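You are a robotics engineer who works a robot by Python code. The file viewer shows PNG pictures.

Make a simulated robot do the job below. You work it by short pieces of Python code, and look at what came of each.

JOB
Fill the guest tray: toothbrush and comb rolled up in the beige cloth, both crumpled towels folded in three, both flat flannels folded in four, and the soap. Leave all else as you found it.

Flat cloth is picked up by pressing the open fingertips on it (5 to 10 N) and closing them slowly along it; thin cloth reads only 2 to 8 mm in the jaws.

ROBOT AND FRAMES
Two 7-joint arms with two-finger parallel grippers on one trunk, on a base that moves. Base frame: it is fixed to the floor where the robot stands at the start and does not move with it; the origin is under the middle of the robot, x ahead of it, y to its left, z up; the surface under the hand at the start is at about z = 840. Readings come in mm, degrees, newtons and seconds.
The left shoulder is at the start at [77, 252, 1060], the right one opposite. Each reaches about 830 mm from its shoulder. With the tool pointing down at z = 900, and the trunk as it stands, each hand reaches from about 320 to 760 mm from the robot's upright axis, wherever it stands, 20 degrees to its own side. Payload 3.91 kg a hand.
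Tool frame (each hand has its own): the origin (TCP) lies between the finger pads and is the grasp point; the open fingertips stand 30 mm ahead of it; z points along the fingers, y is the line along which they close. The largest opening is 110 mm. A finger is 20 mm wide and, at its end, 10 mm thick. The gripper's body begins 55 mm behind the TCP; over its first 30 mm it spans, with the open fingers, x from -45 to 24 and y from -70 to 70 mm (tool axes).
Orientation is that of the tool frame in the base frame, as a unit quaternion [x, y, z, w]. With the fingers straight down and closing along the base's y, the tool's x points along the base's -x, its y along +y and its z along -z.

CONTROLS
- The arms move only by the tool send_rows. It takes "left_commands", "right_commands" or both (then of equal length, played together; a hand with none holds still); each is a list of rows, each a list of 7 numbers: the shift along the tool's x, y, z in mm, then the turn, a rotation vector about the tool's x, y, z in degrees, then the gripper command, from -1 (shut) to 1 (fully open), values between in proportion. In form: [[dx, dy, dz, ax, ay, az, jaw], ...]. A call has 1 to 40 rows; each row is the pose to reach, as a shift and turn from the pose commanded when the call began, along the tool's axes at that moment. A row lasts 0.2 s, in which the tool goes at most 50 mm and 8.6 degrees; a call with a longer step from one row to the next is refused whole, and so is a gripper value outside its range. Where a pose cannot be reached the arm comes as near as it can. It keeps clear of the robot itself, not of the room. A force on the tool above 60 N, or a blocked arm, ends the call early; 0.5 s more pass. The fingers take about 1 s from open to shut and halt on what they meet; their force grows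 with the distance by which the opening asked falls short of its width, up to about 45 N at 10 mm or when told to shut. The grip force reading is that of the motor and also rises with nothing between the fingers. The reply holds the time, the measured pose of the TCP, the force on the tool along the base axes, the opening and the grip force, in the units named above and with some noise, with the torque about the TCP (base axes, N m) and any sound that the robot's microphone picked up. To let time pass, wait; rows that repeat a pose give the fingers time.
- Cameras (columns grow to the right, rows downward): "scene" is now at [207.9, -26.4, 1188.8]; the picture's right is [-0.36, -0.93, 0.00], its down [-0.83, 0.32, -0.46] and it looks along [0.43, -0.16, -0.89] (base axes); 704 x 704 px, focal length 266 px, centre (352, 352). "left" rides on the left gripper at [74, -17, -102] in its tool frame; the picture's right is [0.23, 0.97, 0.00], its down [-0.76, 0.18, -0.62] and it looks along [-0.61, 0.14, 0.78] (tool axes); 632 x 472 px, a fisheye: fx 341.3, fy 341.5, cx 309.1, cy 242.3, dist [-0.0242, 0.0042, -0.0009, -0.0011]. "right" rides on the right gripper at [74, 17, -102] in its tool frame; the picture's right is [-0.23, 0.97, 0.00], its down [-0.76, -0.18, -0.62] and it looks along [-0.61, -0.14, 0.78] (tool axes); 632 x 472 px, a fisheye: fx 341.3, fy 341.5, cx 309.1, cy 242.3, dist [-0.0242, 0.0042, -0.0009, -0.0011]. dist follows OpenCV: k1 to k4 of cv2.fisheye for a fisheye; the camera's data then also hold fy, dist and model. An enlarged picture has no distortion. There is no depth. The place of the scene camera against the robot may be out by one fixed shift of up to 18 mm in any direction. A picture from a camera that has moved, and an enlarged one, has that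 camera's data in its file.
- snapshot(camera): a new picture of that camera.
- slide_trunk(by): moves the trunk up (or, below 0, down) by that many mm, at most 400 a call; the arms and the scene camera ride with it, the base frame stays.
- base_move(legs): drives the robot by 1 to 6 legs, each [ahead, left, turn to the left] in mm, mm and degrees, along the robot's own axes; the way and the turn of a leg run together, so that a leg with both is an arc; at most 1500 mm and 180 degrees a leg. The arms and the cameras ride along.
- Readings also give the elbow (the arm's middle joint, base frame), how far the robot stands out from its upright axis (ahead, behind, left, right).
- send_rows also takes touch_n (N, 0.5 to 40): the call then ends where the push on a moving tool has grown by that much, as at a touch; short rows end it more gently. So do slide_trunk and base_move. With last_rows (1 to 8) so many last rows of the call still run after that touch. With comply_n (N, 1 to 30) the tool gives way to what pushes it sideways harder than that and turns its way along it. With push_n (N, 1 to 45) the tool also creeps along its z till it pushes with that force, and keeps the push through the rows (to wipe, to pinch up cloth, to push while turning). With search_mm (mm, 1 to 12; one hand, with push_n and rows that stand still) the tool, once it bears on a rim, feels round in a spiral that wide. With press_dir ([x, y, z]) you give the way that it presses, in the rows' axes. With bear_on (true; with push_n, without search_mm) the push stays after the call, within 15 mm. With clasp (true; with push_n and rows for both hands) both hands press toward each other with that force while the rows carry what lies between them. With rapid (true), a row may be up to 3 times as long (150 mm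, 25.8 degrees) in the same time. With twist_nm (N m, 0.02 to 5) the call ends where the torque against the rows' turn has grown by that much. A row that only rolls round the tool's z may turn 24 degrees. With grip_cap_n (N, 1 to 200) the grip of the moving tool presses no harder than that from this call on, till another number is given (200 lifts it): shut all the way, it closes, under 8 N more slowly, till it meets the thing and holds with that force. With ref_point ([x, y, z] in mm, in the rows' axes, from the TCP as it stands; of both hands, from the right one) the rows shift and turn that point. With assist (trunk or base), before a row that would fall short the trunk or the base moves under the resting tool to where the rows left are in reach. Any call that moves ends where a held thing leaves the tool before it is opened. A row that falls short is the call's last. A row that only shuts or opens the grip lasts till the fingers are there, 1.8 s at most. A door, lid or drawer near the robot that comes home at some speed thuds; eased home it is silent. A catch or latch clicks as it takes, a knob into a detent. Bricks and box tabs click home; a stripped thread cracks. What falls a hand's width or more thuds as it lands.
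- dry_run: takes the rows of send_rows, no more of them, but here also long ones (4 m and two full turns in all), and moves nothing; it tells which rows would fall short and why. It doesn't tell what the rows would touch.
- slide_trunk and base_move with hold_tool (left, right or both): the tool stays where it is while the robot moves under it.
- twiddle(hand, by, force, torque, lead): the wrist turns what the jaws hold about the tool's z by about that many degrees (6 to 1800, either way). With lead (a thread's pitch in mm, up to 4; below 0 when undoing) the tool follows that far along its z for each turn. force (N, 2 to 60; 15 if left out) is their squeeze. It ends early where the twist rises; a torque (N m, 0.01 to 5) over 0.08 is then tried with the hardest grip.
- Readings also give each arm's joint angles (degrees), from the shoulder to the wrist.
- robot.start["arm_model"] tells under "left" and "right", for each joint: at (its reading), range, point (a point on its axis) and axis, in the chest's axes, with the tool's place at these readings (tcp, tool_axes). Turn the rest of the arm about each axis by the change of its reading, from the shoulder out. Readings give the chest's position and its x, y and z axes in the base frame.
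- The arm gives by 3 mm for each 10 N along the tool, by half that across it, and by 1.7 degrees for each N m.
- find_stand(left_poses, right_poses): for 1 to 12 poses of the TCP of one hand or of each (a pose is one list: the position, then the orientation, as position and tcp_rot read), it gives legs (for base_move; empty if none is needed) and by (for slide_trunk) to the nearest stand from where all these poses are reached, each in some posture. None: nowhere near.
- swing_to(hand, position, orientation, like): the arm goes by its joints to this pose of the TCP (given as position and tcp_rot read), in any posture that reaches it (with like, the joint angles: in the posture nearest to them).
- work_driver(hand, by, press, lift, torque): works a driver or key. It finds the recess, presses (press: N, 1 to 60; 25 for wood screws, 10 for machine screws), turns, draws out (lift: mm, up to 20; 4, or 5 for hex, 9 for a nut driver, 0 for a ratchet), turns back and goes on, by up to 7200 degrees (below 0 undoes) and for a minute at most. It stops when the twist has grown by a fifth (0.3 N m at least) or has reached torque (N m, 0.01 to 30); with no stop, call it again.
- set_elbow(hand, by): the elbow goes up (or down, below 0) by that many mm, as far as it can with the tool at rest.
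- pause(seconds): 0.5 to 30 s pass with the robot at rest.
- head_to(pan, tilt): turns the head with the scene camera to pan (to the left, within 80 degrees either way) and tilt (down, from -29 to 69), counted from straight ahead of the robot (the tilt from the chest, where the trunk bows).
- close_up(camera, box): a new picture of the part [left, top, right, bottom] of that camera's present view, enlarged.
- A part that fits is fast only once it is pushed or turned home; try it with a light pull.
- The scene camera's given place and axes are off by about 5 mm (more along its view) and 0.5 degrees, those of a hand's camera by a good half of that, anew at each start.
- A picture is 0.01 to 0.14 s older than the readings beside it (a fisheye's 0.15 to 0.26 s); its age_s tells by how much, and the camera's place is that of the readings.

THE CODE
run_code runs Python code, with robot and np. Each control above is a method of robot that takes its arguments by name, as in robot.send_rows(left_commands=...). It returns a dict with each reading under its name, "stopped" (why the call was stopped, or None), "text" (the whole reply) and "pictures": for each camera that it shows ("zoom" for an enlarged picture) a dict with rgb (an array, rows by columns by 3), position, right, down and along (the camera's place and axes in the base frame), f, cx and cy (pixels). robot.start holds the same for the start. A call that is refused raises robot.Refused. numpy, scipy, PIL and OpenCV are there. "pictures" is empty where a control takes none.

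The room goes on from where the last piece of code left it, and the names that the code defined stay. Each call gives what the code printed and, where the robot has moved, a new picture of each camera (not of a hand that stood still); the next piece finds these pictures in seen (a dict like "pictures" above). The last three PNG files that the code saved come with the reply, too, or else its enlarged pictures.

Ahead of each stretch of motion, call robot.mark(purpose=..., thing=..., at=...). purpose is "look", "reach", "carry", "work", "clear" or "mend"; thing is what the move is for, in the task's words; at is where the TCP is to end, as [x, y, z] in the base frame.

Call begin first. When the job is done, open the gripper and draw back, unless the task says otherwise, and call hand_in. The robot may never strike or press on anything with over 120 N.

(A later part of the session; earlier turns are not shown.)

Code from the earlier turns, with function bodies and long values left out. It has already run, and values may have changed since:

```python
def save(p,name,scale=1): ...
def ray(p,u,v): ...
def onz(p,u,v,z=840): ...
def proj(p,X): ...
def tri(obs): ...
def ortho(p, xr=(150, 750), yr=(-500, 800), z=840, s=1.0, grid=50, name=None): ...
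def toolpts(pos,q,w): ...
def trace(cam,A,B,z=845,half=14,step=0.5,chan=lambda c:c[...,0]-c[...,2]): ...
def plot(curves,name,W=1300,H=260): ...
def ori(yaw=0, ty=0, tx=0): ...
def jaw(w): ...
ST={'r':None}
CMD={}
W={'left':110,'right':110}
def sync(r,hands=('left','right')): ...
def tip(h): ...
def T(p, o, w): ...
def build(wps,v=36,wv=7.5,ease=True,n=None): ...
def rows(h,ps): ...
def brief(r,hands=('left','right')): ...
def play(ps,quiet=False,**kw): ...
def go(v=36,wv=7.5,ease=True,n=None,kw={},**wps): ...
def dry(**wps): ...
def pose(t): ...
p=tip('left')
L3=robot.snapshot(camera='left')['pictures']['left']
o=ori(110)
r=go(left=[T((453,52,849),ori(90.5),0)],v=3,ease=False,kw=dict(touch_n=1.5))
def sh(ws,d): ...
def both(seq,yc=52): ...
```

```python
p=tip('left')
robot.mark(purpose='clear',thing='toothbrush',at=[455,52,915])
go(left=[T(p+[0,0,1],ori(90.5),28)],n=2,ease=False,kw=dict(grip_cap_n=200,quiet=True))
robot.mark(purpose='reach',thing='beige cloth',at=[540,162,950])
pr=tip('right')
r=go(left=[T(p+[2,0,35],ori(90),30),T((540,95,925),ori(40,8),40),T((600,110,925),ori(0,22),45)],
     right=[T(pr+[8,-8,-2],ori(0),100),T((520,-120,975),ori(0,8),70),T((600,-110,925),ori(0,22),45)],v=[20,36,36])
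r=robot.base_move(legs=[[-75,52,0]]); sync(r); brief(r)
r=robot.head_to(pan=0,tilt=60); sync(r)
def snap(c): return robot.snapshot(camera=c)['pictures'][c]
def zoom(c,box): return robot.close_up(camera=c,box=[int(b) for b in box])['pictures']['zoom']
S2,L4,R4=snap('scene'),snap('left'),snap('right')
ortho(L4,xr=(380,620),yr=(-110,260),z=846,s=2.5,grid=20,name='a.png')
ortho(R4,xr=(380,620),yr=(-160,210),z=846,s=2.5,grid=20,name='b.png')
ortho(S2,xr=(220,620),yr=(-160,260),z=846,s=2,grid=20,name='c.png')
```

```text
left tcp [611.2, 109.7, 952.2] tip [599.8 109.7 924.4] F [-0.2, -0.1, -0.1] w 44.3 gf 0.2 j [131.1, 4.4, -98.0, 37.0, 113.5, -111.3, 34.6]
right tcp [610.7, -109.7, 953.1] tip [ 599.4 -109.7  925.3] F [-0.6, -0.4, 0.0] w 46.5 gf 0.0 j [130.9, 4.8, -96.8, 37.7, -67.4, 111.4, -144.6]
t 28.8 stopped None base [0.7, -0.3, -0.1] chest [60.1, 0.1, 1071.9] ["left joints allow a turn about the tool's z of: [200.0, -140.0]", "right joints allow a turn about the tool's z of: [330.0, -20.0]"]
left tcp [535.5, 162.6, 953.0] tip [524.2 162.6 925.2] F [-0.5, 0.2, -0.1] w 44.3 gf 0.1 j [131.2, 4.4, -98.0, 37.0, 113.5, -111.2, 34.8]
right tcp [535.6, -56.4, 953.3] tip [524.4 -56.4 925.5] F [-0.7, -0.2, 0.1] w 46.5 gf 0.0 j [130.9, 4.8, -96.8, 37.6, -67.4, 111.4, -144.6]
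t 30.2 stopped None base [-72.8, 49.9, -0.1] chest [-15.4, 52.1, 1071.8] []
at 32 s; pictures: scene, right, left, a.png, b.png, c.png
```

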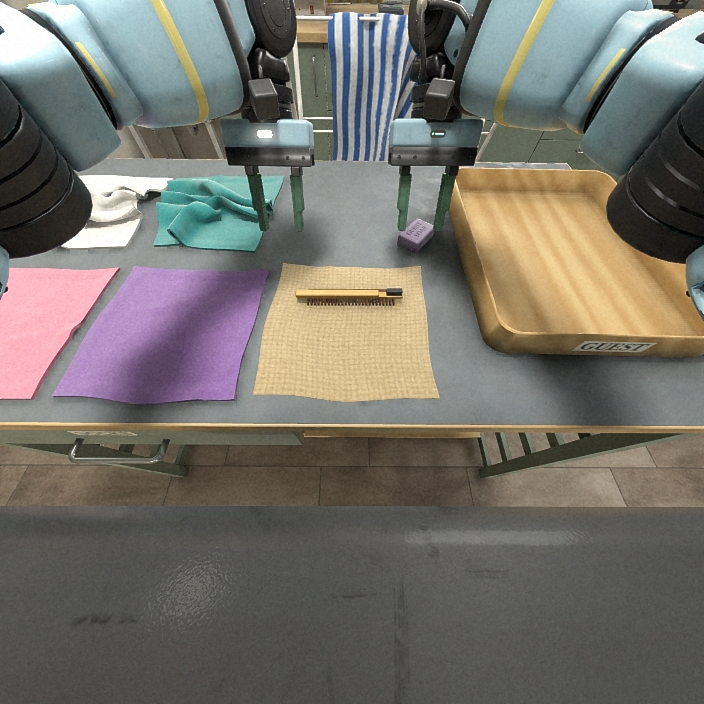

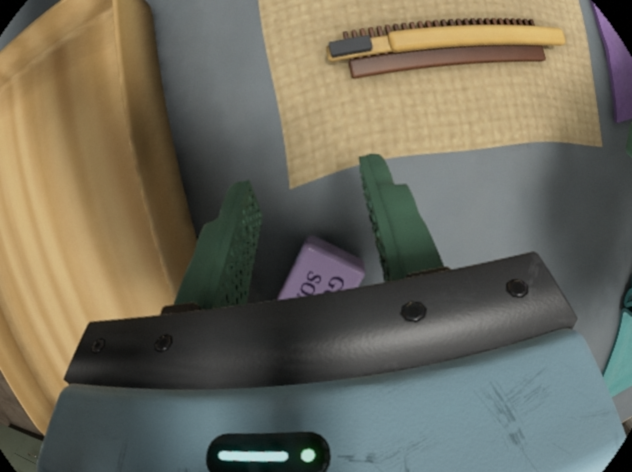

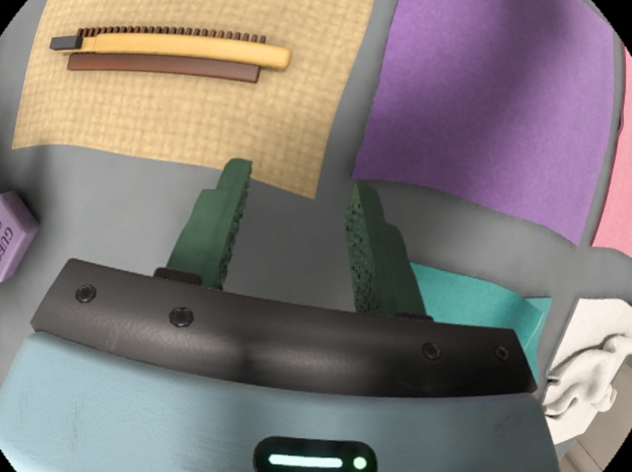

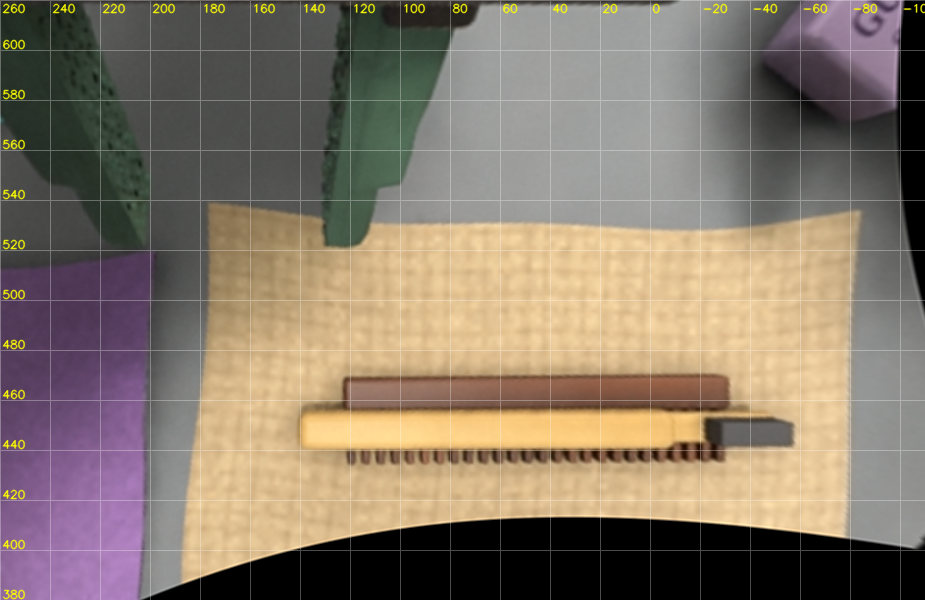

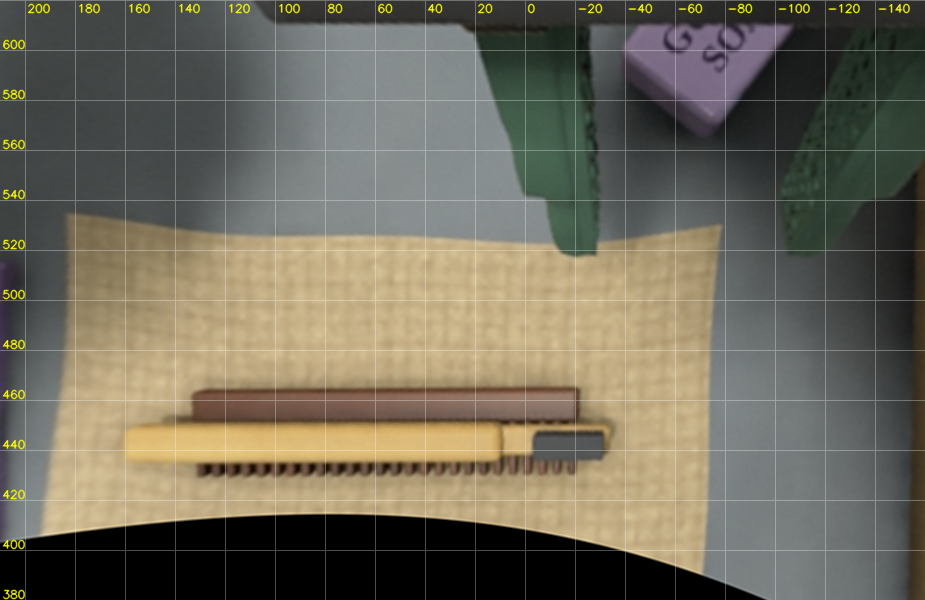

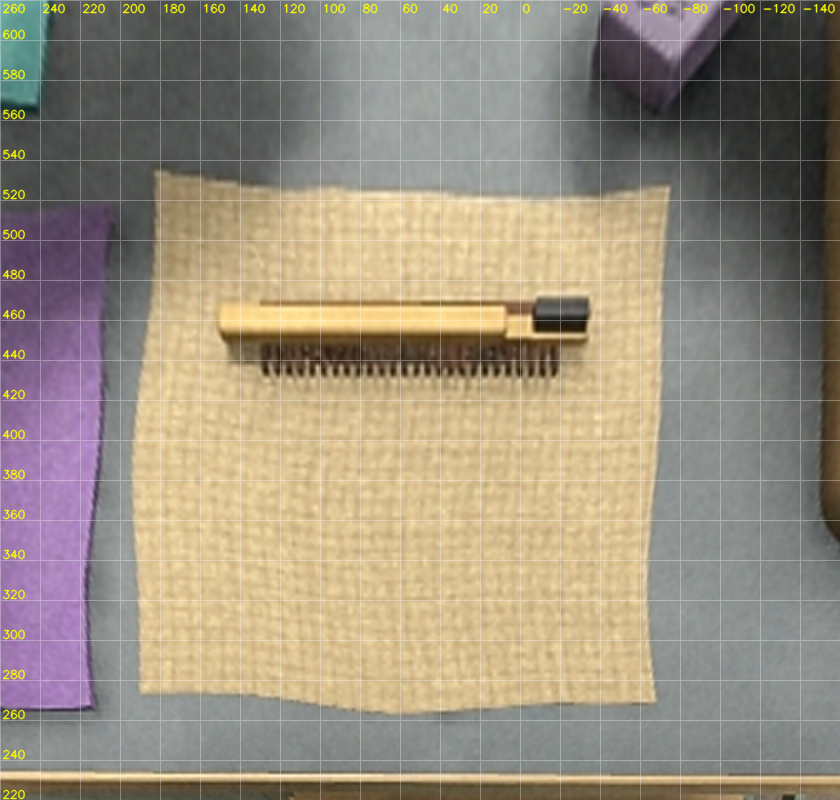

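```python
print(proj(R4,toolpts(r['right_position'],r['right_tcp_rot'],49)).round(1),proj(L4,toolpts(r['left_position'],r['left_tcp_rot'],47)).round(1))
def pinch(shift,force=7,step=4.5,pre=3,post=2,hands=None):
    # press down and close slowly; shift[h]: base-frame shift of the hand over the closing
    hs=list(shift); w0=max(W[h] for h in hs); n=max(2,int(np.ceil((w0-12)/step)))
    ps={}
    for h in hs:
        p,o=CMD[h]; d=np.array(shift[h],float); ws=list(np.linspace(W[h],12.5,n+1)[1:])+[0]
        ps[h]=[(p,o,W[h])]*pre+[(p+d*min(1,(W[h]-w)/(W[h]-4)),o,w) for w in ws]+[(p+d,o,0)]*post
    pd=CMD[hs[-1]][1].inv().apply([0,0,-1])
    kw=dict(push_n=force)
    if pd[2]<0.995: kw['press_dir']=[float(a) for a in pd]
    return play(ps,**kw)
o=ori(0,20)
go(left=[T((519,159,880),o,34),T((518,159,851),o,34)],right=[T((512,-57,880),o,34),T((511,-57,851),o,34)],v=[25,14])
r=pinch({'left':(0,-12,0),'right':(0,12,0)})
save(zoom('scene',[250,200,460,340]),'a.png',1.5)
```

```text
[[263.3 219.6]
 [249.8 183.7]
 [366.2 199.4]
 [359.4 160.5]] [[252.4 199.1]
 [258.9 160.3]
 [351.1 218. ]
 [364.  181.9]]
left tcp [527.8, 158.4, 879.2] tip [517.5 158.5 851. ] F [-0.2, 0.2, -0.2] w 34.1 gf 0.0 j [125.0, 8.7, -97.7, 47.7, 109.5, -102.2, 39.4]
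right tcp [521.2, -57.2, 878.7] tip [511.  -57.2 850.5] F [-0.2, -0.5, 0.0] w 33.5 gf 0.0 j [125.3, 11.2, -97.6, 52.4, -70.4, 101.3, -138.2]
t 33.2 stopped None base [-73.1, 50.1, -0.1] chest [-15.1, 52.0, 1071.8] ["left joints allow a turn about the tool's z of: [210.0, -140.0]", "right joints allow a turn about the tool's z of: [320.0, -30.0]"]
left tcp [527.5, 146.4, 877.5] tip [517.3 146.3 849.3] F [0.5, -0.1, 5.5] w 1.6 gf 45.0 j [124.5, 6.9, -97.2, 46.1, 109.0, -102.1, 39.7]
right tcp [521.3, -44.1, 876.2] tip [511.2 -43.8 847.9] F [-0.4, 0.2, 8.1] w 1.7 gf 44.4 j [124.7, 9.5, -97.2, 50.9, -70.5, 100.8, -137.9]
t 35.7 stopped None base [-73.1, 50.1, -0.1] chest [-16.1, 52.2, 1072.0] ["left joints allow a turn about the tool's z of: [210.0, -130.0]", "right joints allow a turn about the tool's z of: [320.0, -30.0]"]
at 36 s; pictures: scene, right, left, a.png
```

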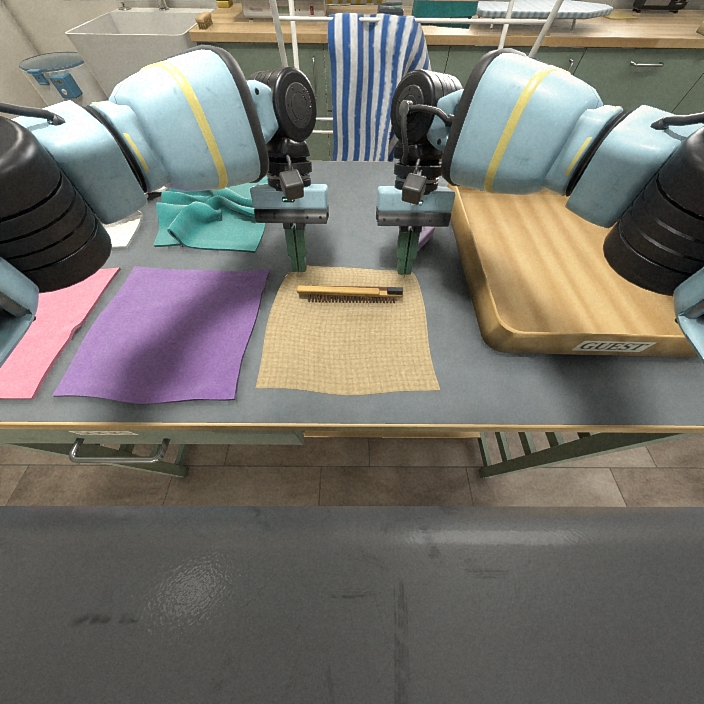

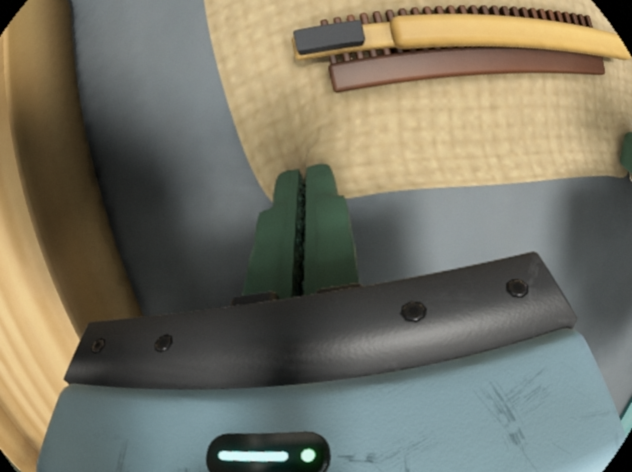

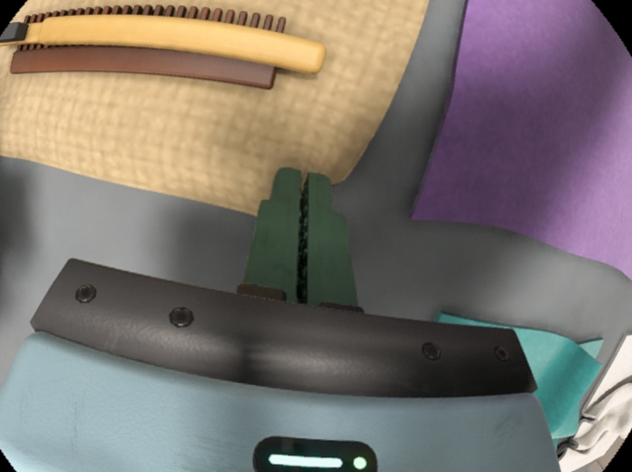

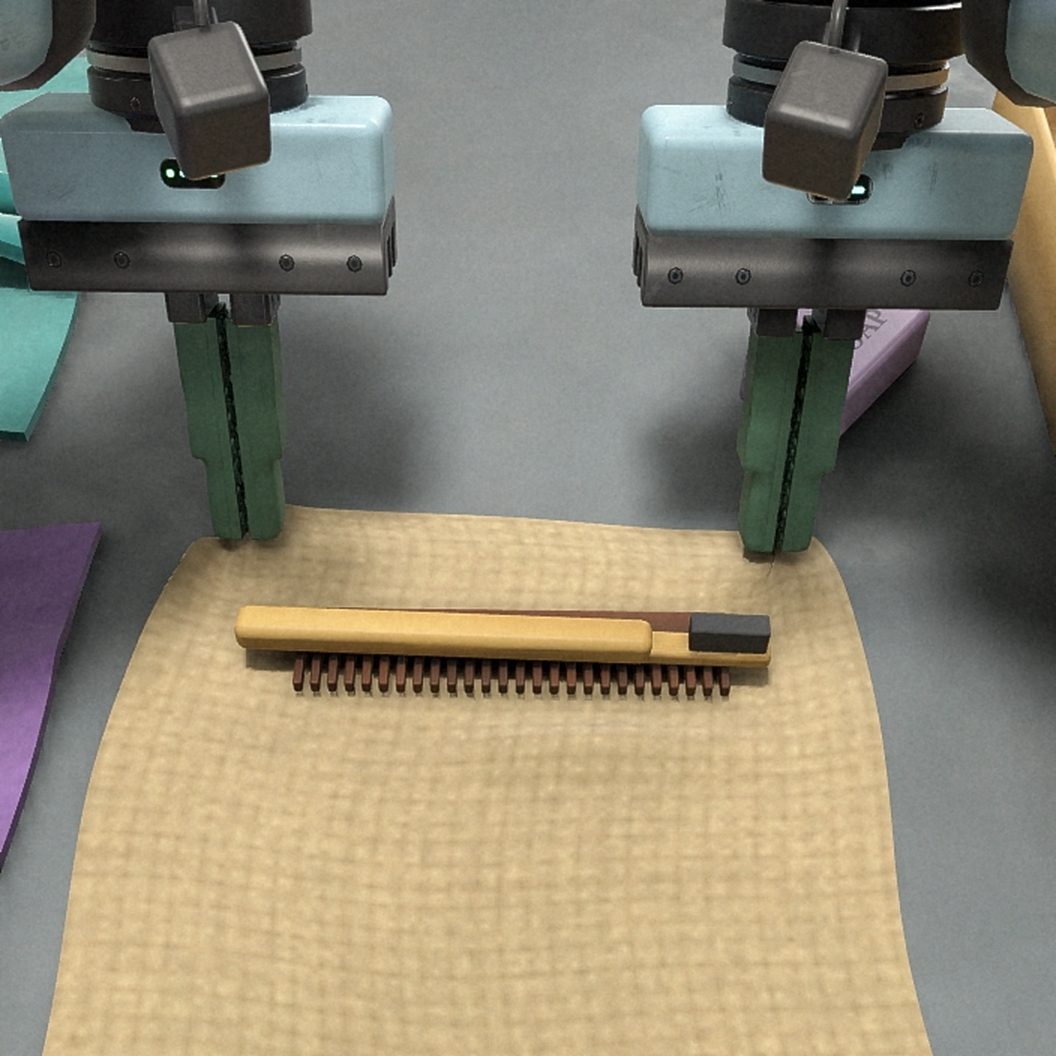

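```python
robot.mark(purpose='work',thing='beige cloth',at=[495,146,912])
r=go(left=[T((515,146,862),ori(0,18),0),T((498,146,886),ori(0,0),0)],right=[T((510,-44,862),ori(0,18),0),T((494,-44,886),ori(0,0),0)],v=[10,14],wv=5)
save(zoom('scene',[250,200,460,340]),'a.png',1.5)
```

```text
left tcp [498.2, 145.8, 913.0] tip [498.1 145.9 883. ] F [-0.2, -1.9, -0.4] w 1.4 gf 45.1 j [132.0, 21.0, -97.3, 81.7, 99.5, -87.7, 59.5]
right tcp [494.7, -44.2, 912.9] tip [494.5 -44.4 882.9] F [-0.6, 2.4, 0.3] w 1.7 gf 45.6 j [131.8, 21.9, -97.0, 83.0, -80.7, 88.1, -119.7]
t 37.6 stopped None base [-73.1, 50.1, -0.1] chest [-15.1, 52.1, 1071.8] ["left joints allow a turn about the tool's z of: [230.0, -110.0]", "right joints allow a turn about the tool's z of: [310.0, -50.0]"]
at 38 s; pictures: scene, right, left, a.png
```

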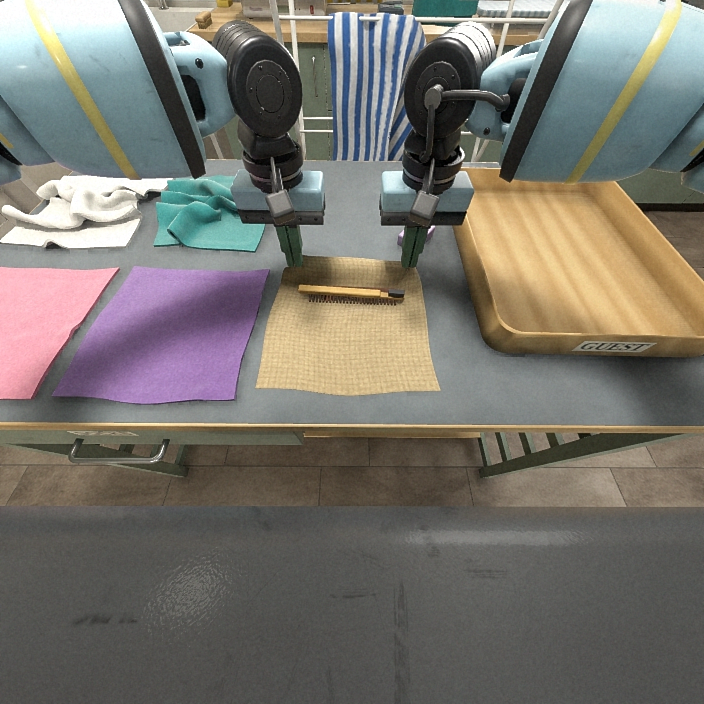

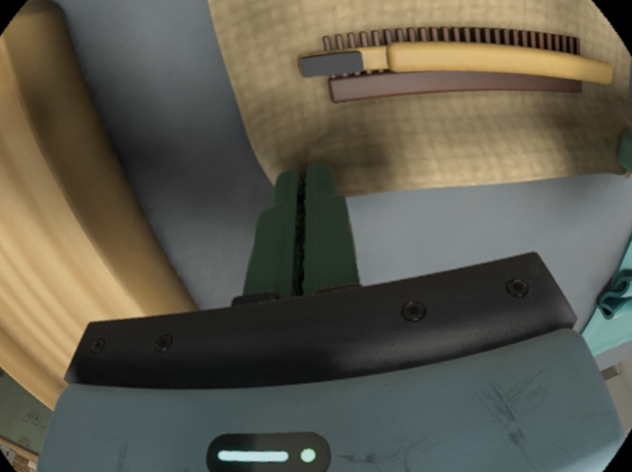

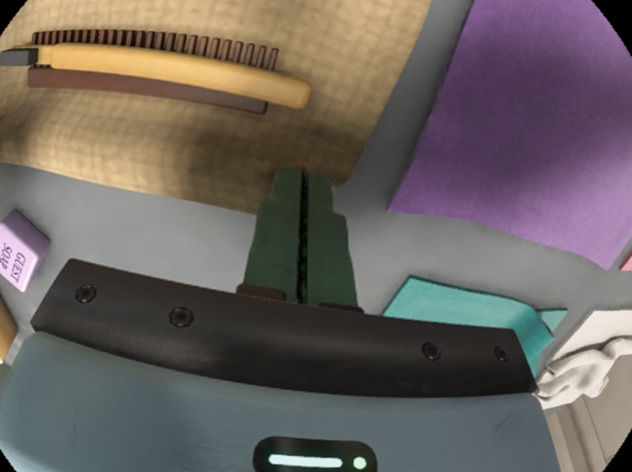

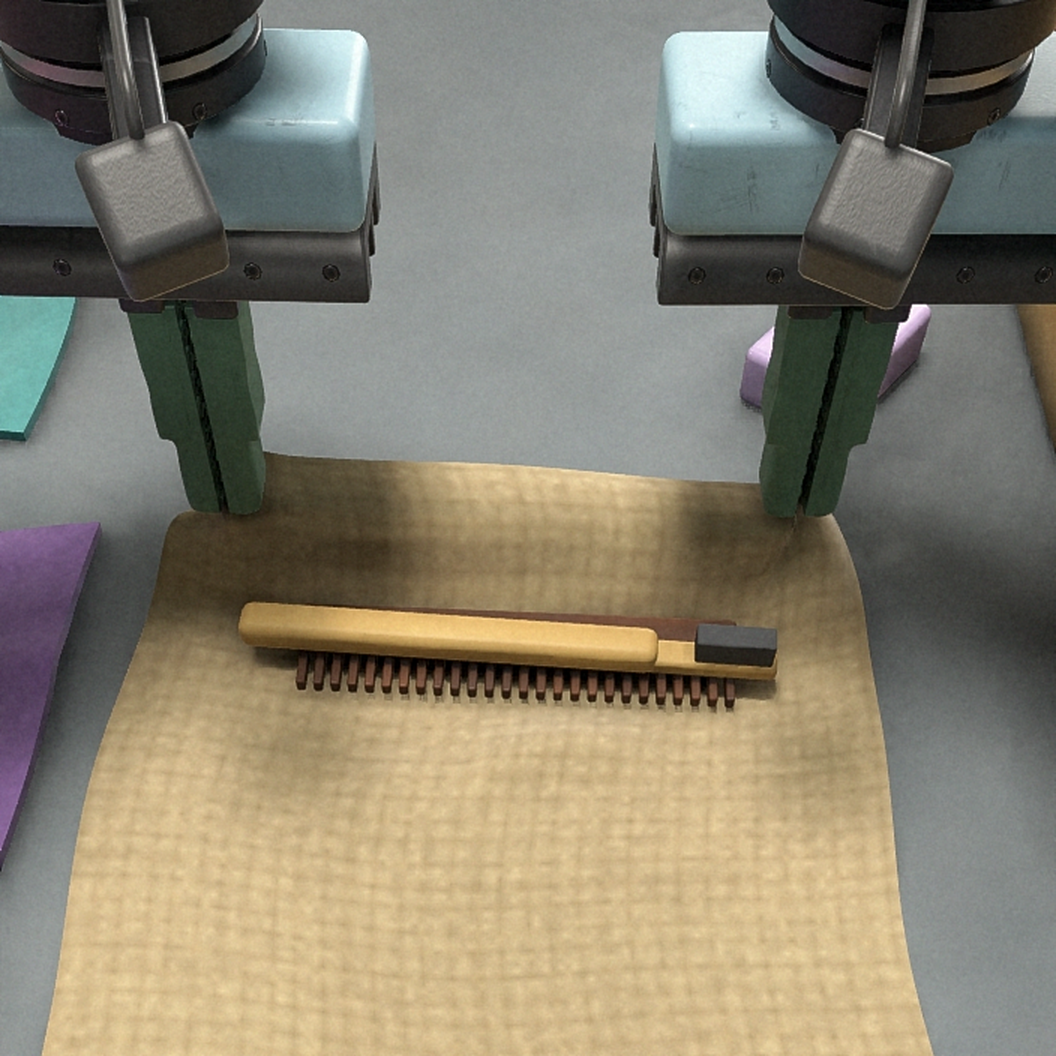

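```python
sync(ST['r'])
def fixcam(p,h):
    q=dict(p); sft={'left':(3.3,0.3),'right':(0.0,1.8)}[h]
    q['position']=np.array(p['position'])+sft[0]*np.array(p['right'])+sft[1]*np.array(p['down']); return q
La,Ra=fixcam(seen['left'],'left'),fixcam(seen['right'],'right')
print('brush end',tri([(La,310,97),(Ra,613,72)]))
print('comb rear L',tri([(La,265,113),(Ra,581,91)]),'R',tri([(La,28,84),(Ra,333,101)]))
r=go(left=[T((470,144,890),ori(0,-20),0),T((444,144,880),ori(0,-38),0),T((430,144,862),ori(0,-47),0)],
     right=[T((466,-43,890),ori(0,-20),0),T((440,-43,880),ori(0,-38),0),T((426,-43,862),ori(0,-47),0)],v=12,wv=5)
save(zoom('scene',[250,220,460,360]),'a.png',1.5)
```

```text
brush end (array([458.45354452, 141.9096122 , 865.65618951]), [1.8640259752991046, 1.8640259752991182])
comb rear L (array([473.76015166, 123.02459299, 855.26236761]), [1.4407570303139687, 1.4407570303139334]) R (array([467.09654403, -25.80028207, 855.01035314]), [1.702897736993599, 1.7028977369933678])
left tcp [408.9, 143.9, 881.9] tip [430.9 144.  861.5] F [-0.1, -0.8, -0.2] w 1.4 gf 45.2 j [133.3, 27.2, -112.1, 131.6, 40.7, -86.2, 112.9]
right tcp [403.4, -43.2, 883.0] tip [425.5 -43.1 862.7] F [-0.1, 1.8, 2.5] w 1.7 gf 44.1 j [132.4, 28.5, -111.4, 133.3, -140.3, 87.5, -67.4]
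t 40.4 stopped None base [-73.0, 50.1, -0.1] chest [-16.0, 51.9, 1076.1] ["left joints allow a turn about the tool's z of: [320.0, -160.0]", "right joints allow a turn about the tool's z of: [280.0, -140.0]"]
at 40 s; pictures: scene, right, left, a.png
```

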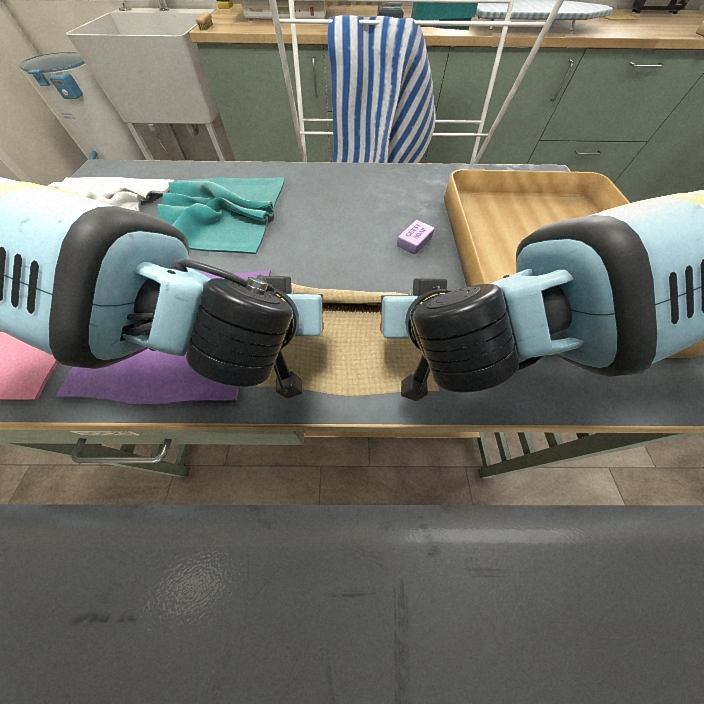

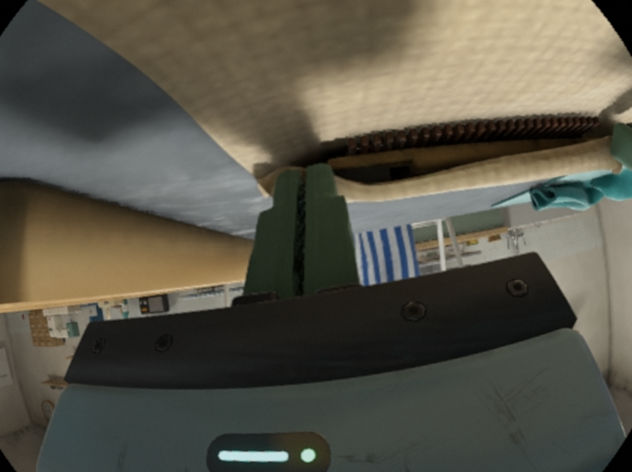

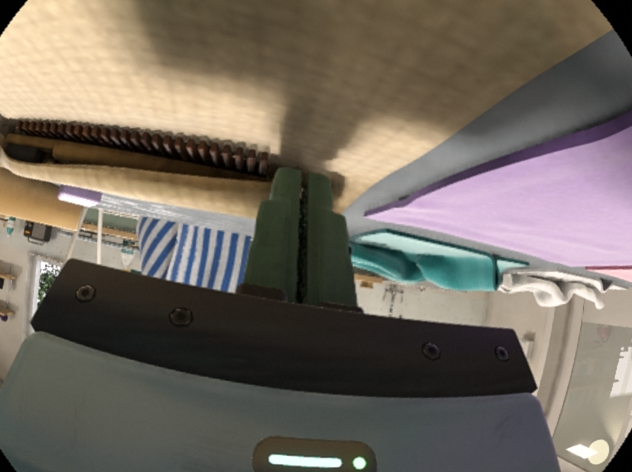

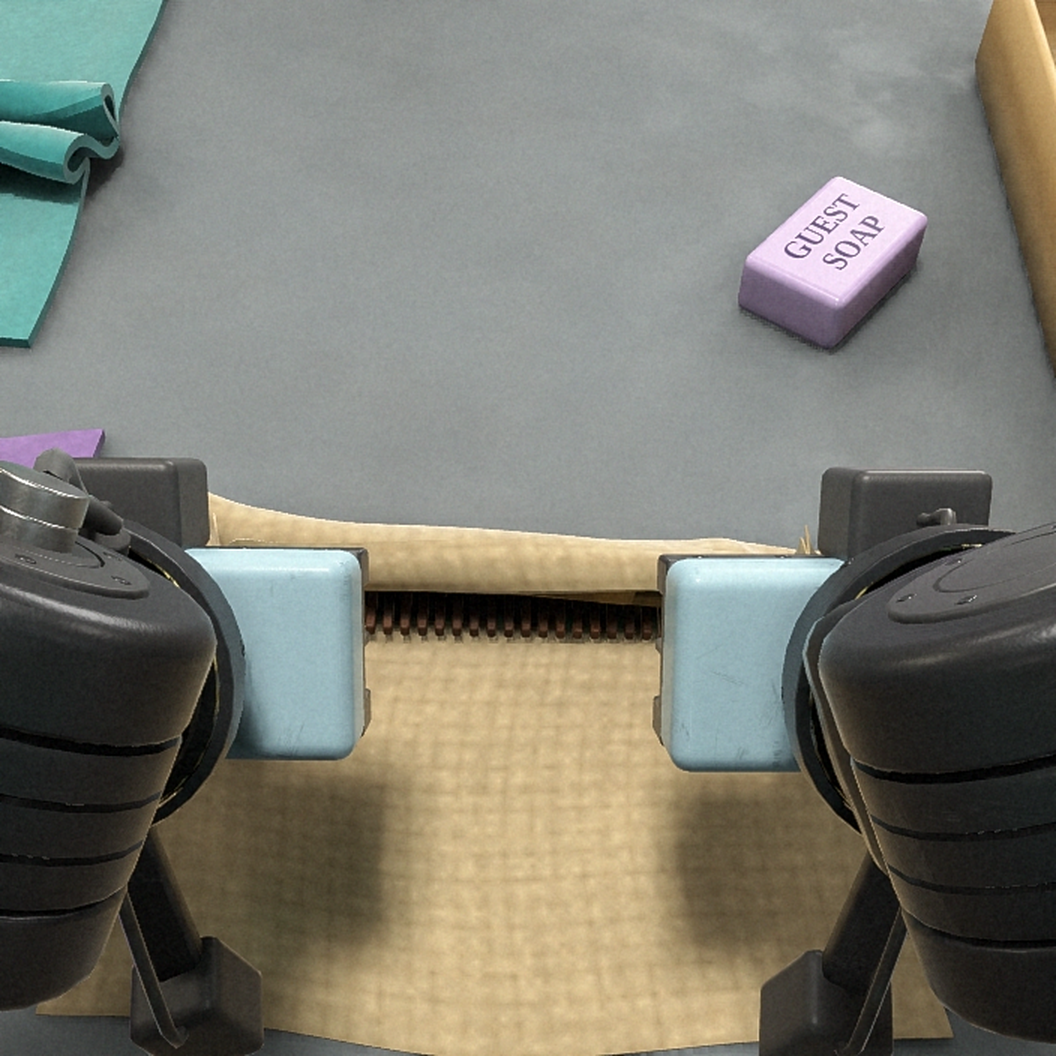

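```python
a=zoom('right',[230,70,430,270]); b=zoom('left',[170,80,400,280]); c=zoom('right',[420,70,630,250])
save(a['rgb'][::-1,::-1].copy(),'a.png',1.5);save(b['rgb'][::-1,::-1].copy(),'b.png',1.5);save(c['rgb'][::-1,::-1].copy(),'c.png',1.5)
```

```text
at 41 s; pictures: a.png, b.png, c.png
```

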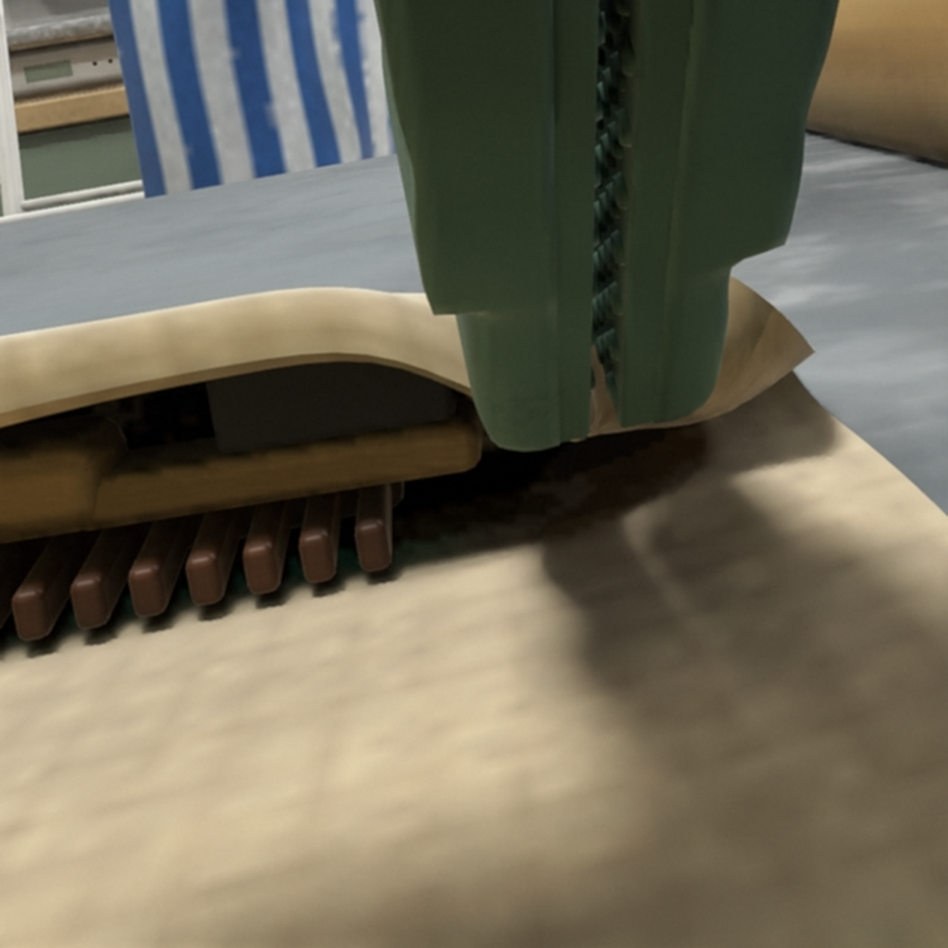

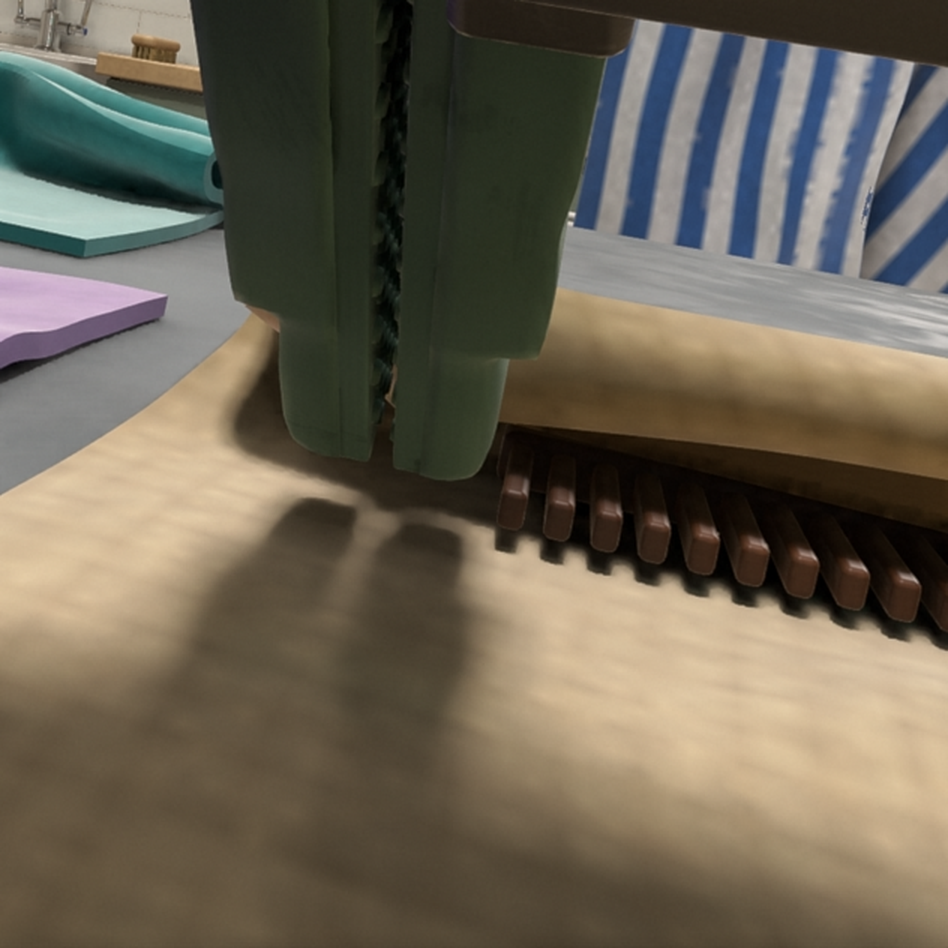

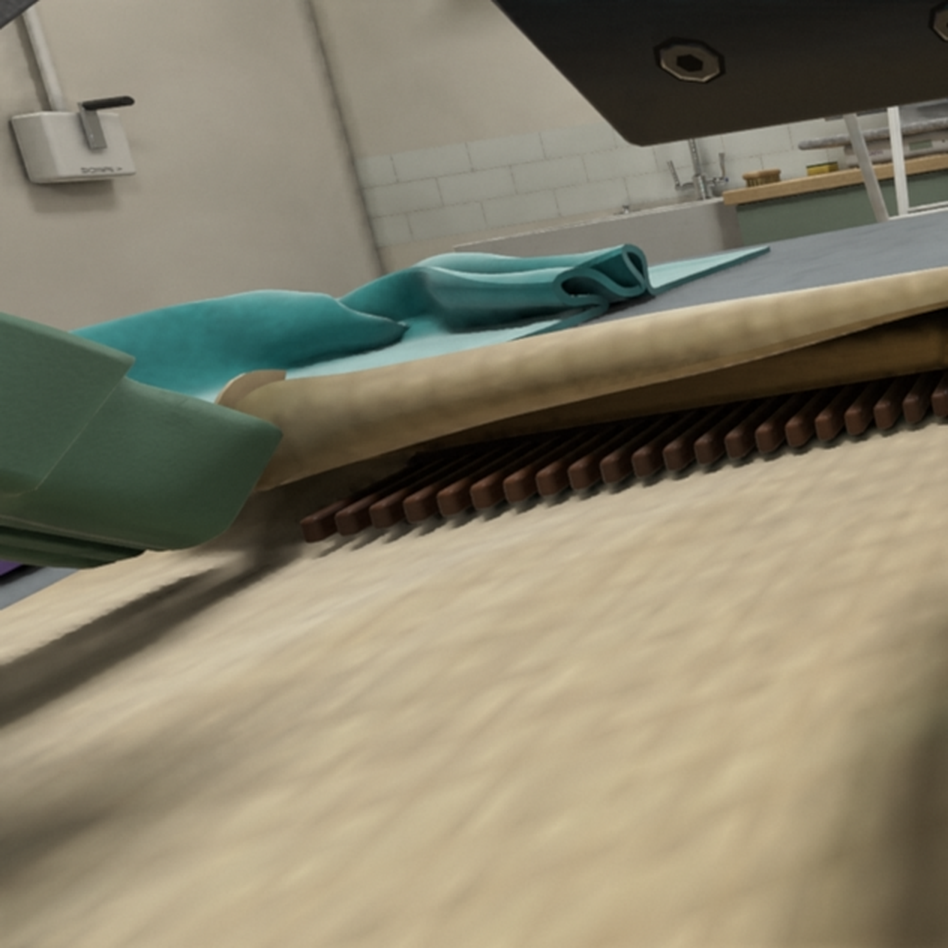

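```python
o=ori(0,-47)
go(left=[T((421,144,859),o,0)],right=[T((418,-43,859),o,0)],v=4,kw=dict(quiet=True))
robot.mark(purpose='clear',thing='beige cloth',at=[380,160,935])
go(left=[T((418,148,859),o,20)],right=[T((415,-47,859),o,20)],n=3,ease=False,kw=dict(quiet=True))
robot.mark(purpose='reach',thing='beige cloth',at=[295,166,876])
r=go(left=[T((402,155,876),ori(0,-42),28),T((345,165,905),ori(0,-15),34),T((305,167,895),ori(0,0),34)],
     right=[T((400,-52,876),ori(0,-42),28),T((345,-52,905),ori(0,-15),34),T((300,-52,895),ori(0,0),34)],v=[14,30,25])
save(zoom('scene',[250,220,460,360]),'a.png',1.5)
```

```text
left tcp [304.9, 166.4, 924.7] tip [305.1 166.3 894.7] F [-0.1, 0.1, 0.0] w 32.5 gf 0.1 j [137.7, 35.5, -96.6, 127.7, 101.3, -84.2, 91.0]
right tcp [299.6, -52.8, 925.1] tip [299.6 -52.7 895.1] F [-0.2, -0.2, 0.0] w 34.7 gf 0.1 j [136.3, 34.0, -94.9, 127.8, -78.7, 85.2, -87.2]
t 45.2 stopped None base [-73.1, 50.1, -0.1] chest [-16.1, 51.8, 1075.6] ["left joints allow a turn about the tool's z of: [260.0, -80.0]", "right joints allow a turn about the tool's z of: [270.0, -80.0]"]
at 45 s; pictures: scene, right, left, a.png
```

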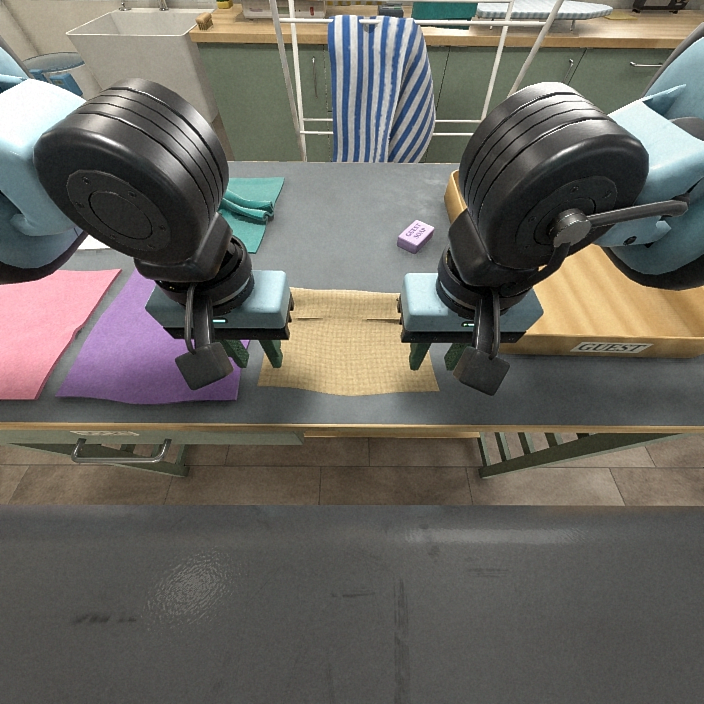

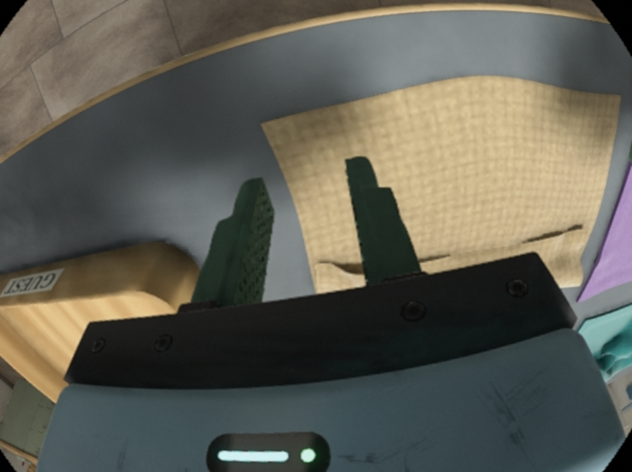

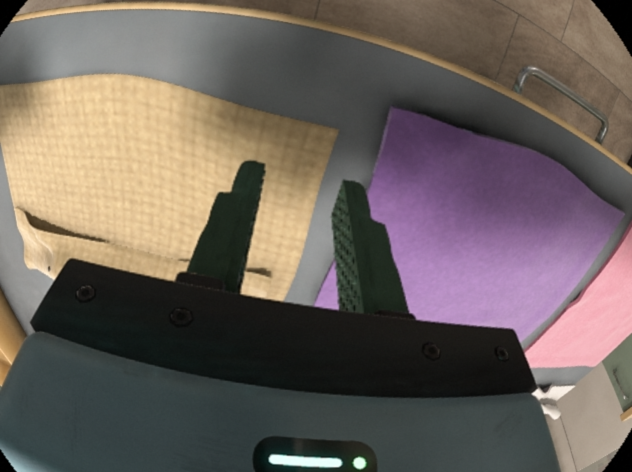

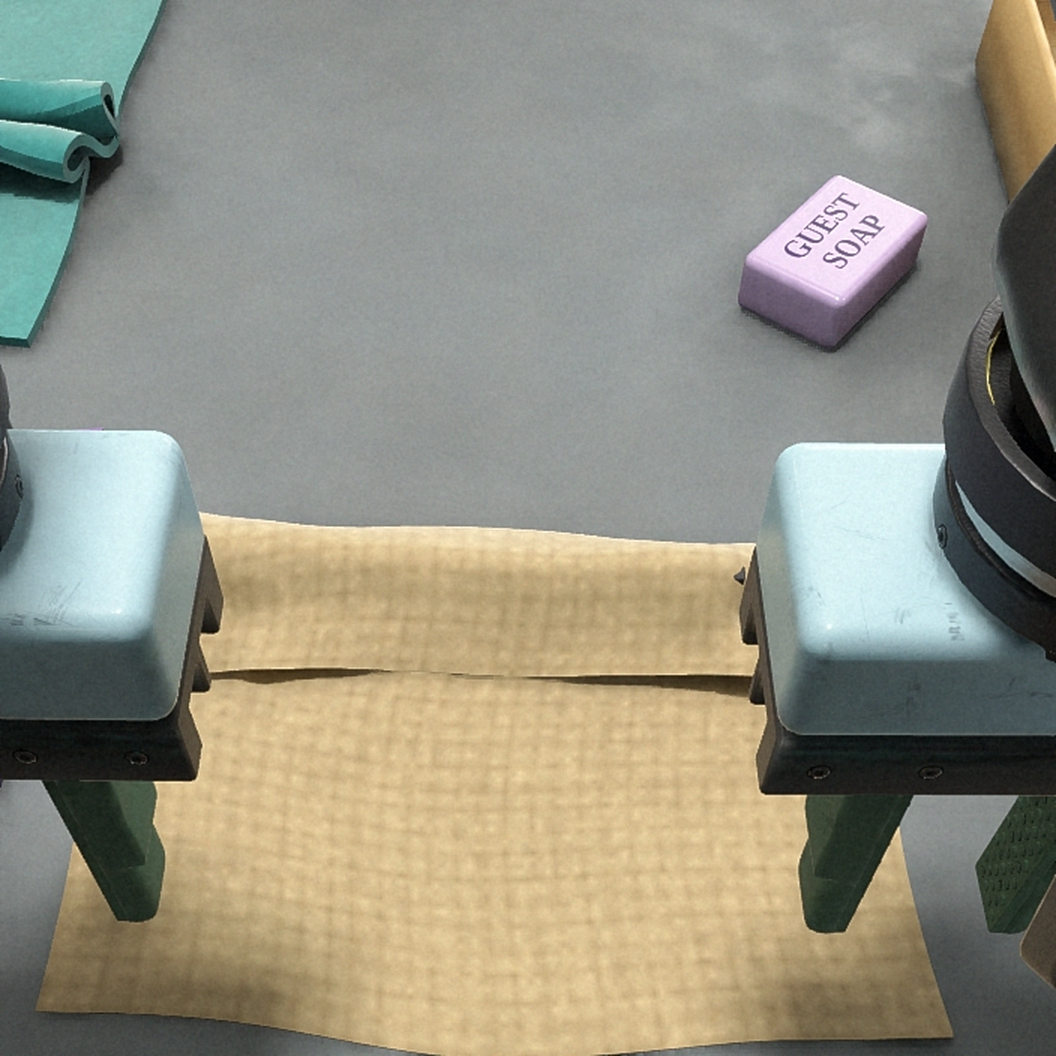

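```python
La,Ra,Sa=fixcam(seen['left'],'left'),fixcam(seen['right'],'right'),seen['scene']
ortho(La,xr=(240,520),yr=(-110,260),z=846,s=2.5,grid=20,name='a.png')
ortho(Ra,xr=(240,520),yr=(-160,210),z=846,s=2.5,grid=20,name='b.png')
print(onz(La,338,129,846),onz(Ra,261,124,846),onz(Ra,620,96,846),onz(Sa,257.5,387,846),onz(Sa,439,391,846))
```

```text
[289.52082983 183.29374828 846.        ] [280.04797667 -75.5582234  846.        ] [287.51801735 181.4455545  846.        ] [284.97968492 186.38878865 846.        ] [279.08016859 -70.29531795 846.        ]
at 45 s; pictures: a.png, b.png
```

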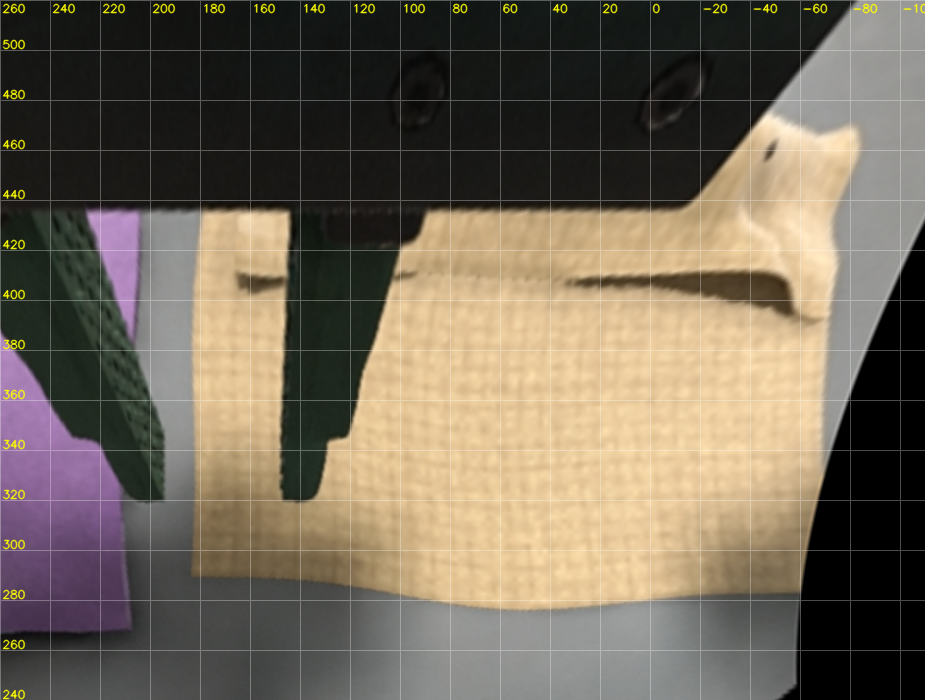

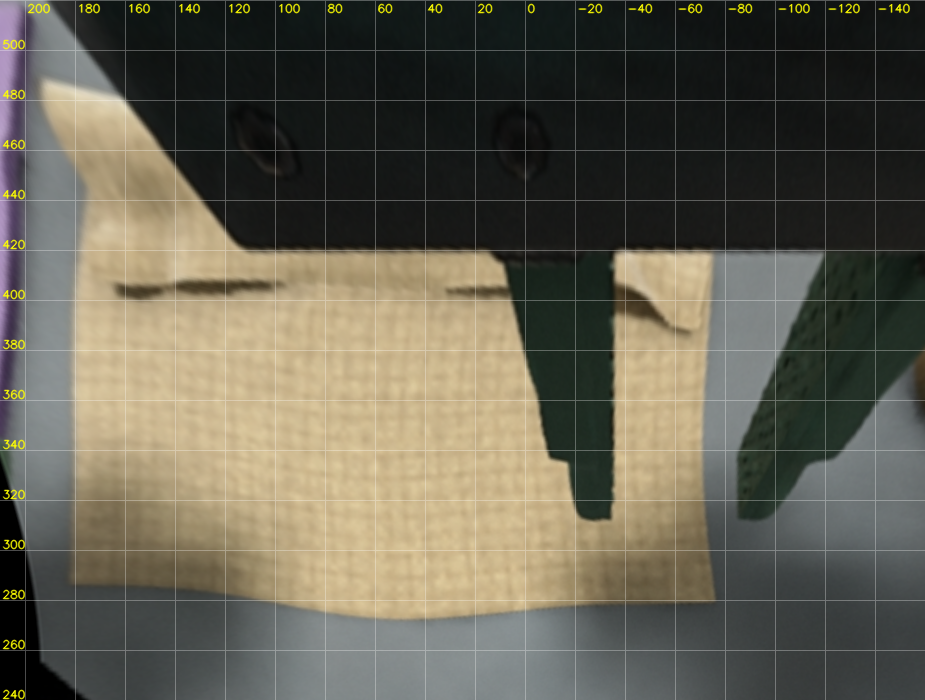

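```python
o=ori(0,0)
go(left=[T((296,162,868),o,34),T((296,162,848),o,34)],right=[T((287,-54,868),o,34),T((287,-54,848),o,34)],v=[20,12],kw=dict(quiet=True))
r=pinch({'left':(0,-14,0),'right':(0,14,0)})
assert min(r['left_width'],r['right_width'])>0.8
robot.mark(purpose='work',thing='beige cloth',at=[545,148,893])
arc=[(300,868,0),(325,915,0),(368,952,3),(420,968,7)]
r=go(left=[T((x+3,147,z),ori(0,t),0) for x,z,t in arc],right=[T((x-3,-39,z+3),ori(0,t),0) for x,z,t in arc],v=[14,22,24,24])
sync(r)
save(zoom('scene',[250,200,460,400]),'a.png',1.3)
```

```text
left tcp [296.2, 147.8, 874.3] tip [296.4 148.  844.3] F [-0.9, 2.5, 5.6] w 0.0 gf 35.0 j [131.9, 31.3, -100.1, 128.2, 93.3, -81.2, 96.2]
right tcp [286.1, -41.6, 874.0] tip [286.  -41.7 844. ] F [0.0, -3.0, 7.5] w 0.0 gf 35.1 j [130.4, 31.2, -98.6, 129.8, -87.0, 82.4, -82.1]
t 49.0 stopped None base [-73.1, 50.1, -0.1] chest [-16.6, 51.9, 1075.6] ["left joints allow a turn about the tool's z of: [260.0, -90.0]", "right joints allow a turn about the tool's z of: [250.0, -90.0]"]
Traceback (most recent call last):
  File "code24", line 5, in <module>
    assert min(r['left_width'],r['right_width'])>0.8
           ^^^^^^^^^^^^^^^^^^^^^^^^^^^^^^^^^^^^^^^^^
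AssertionError
at 49 s; pictures: scene, right, left
```

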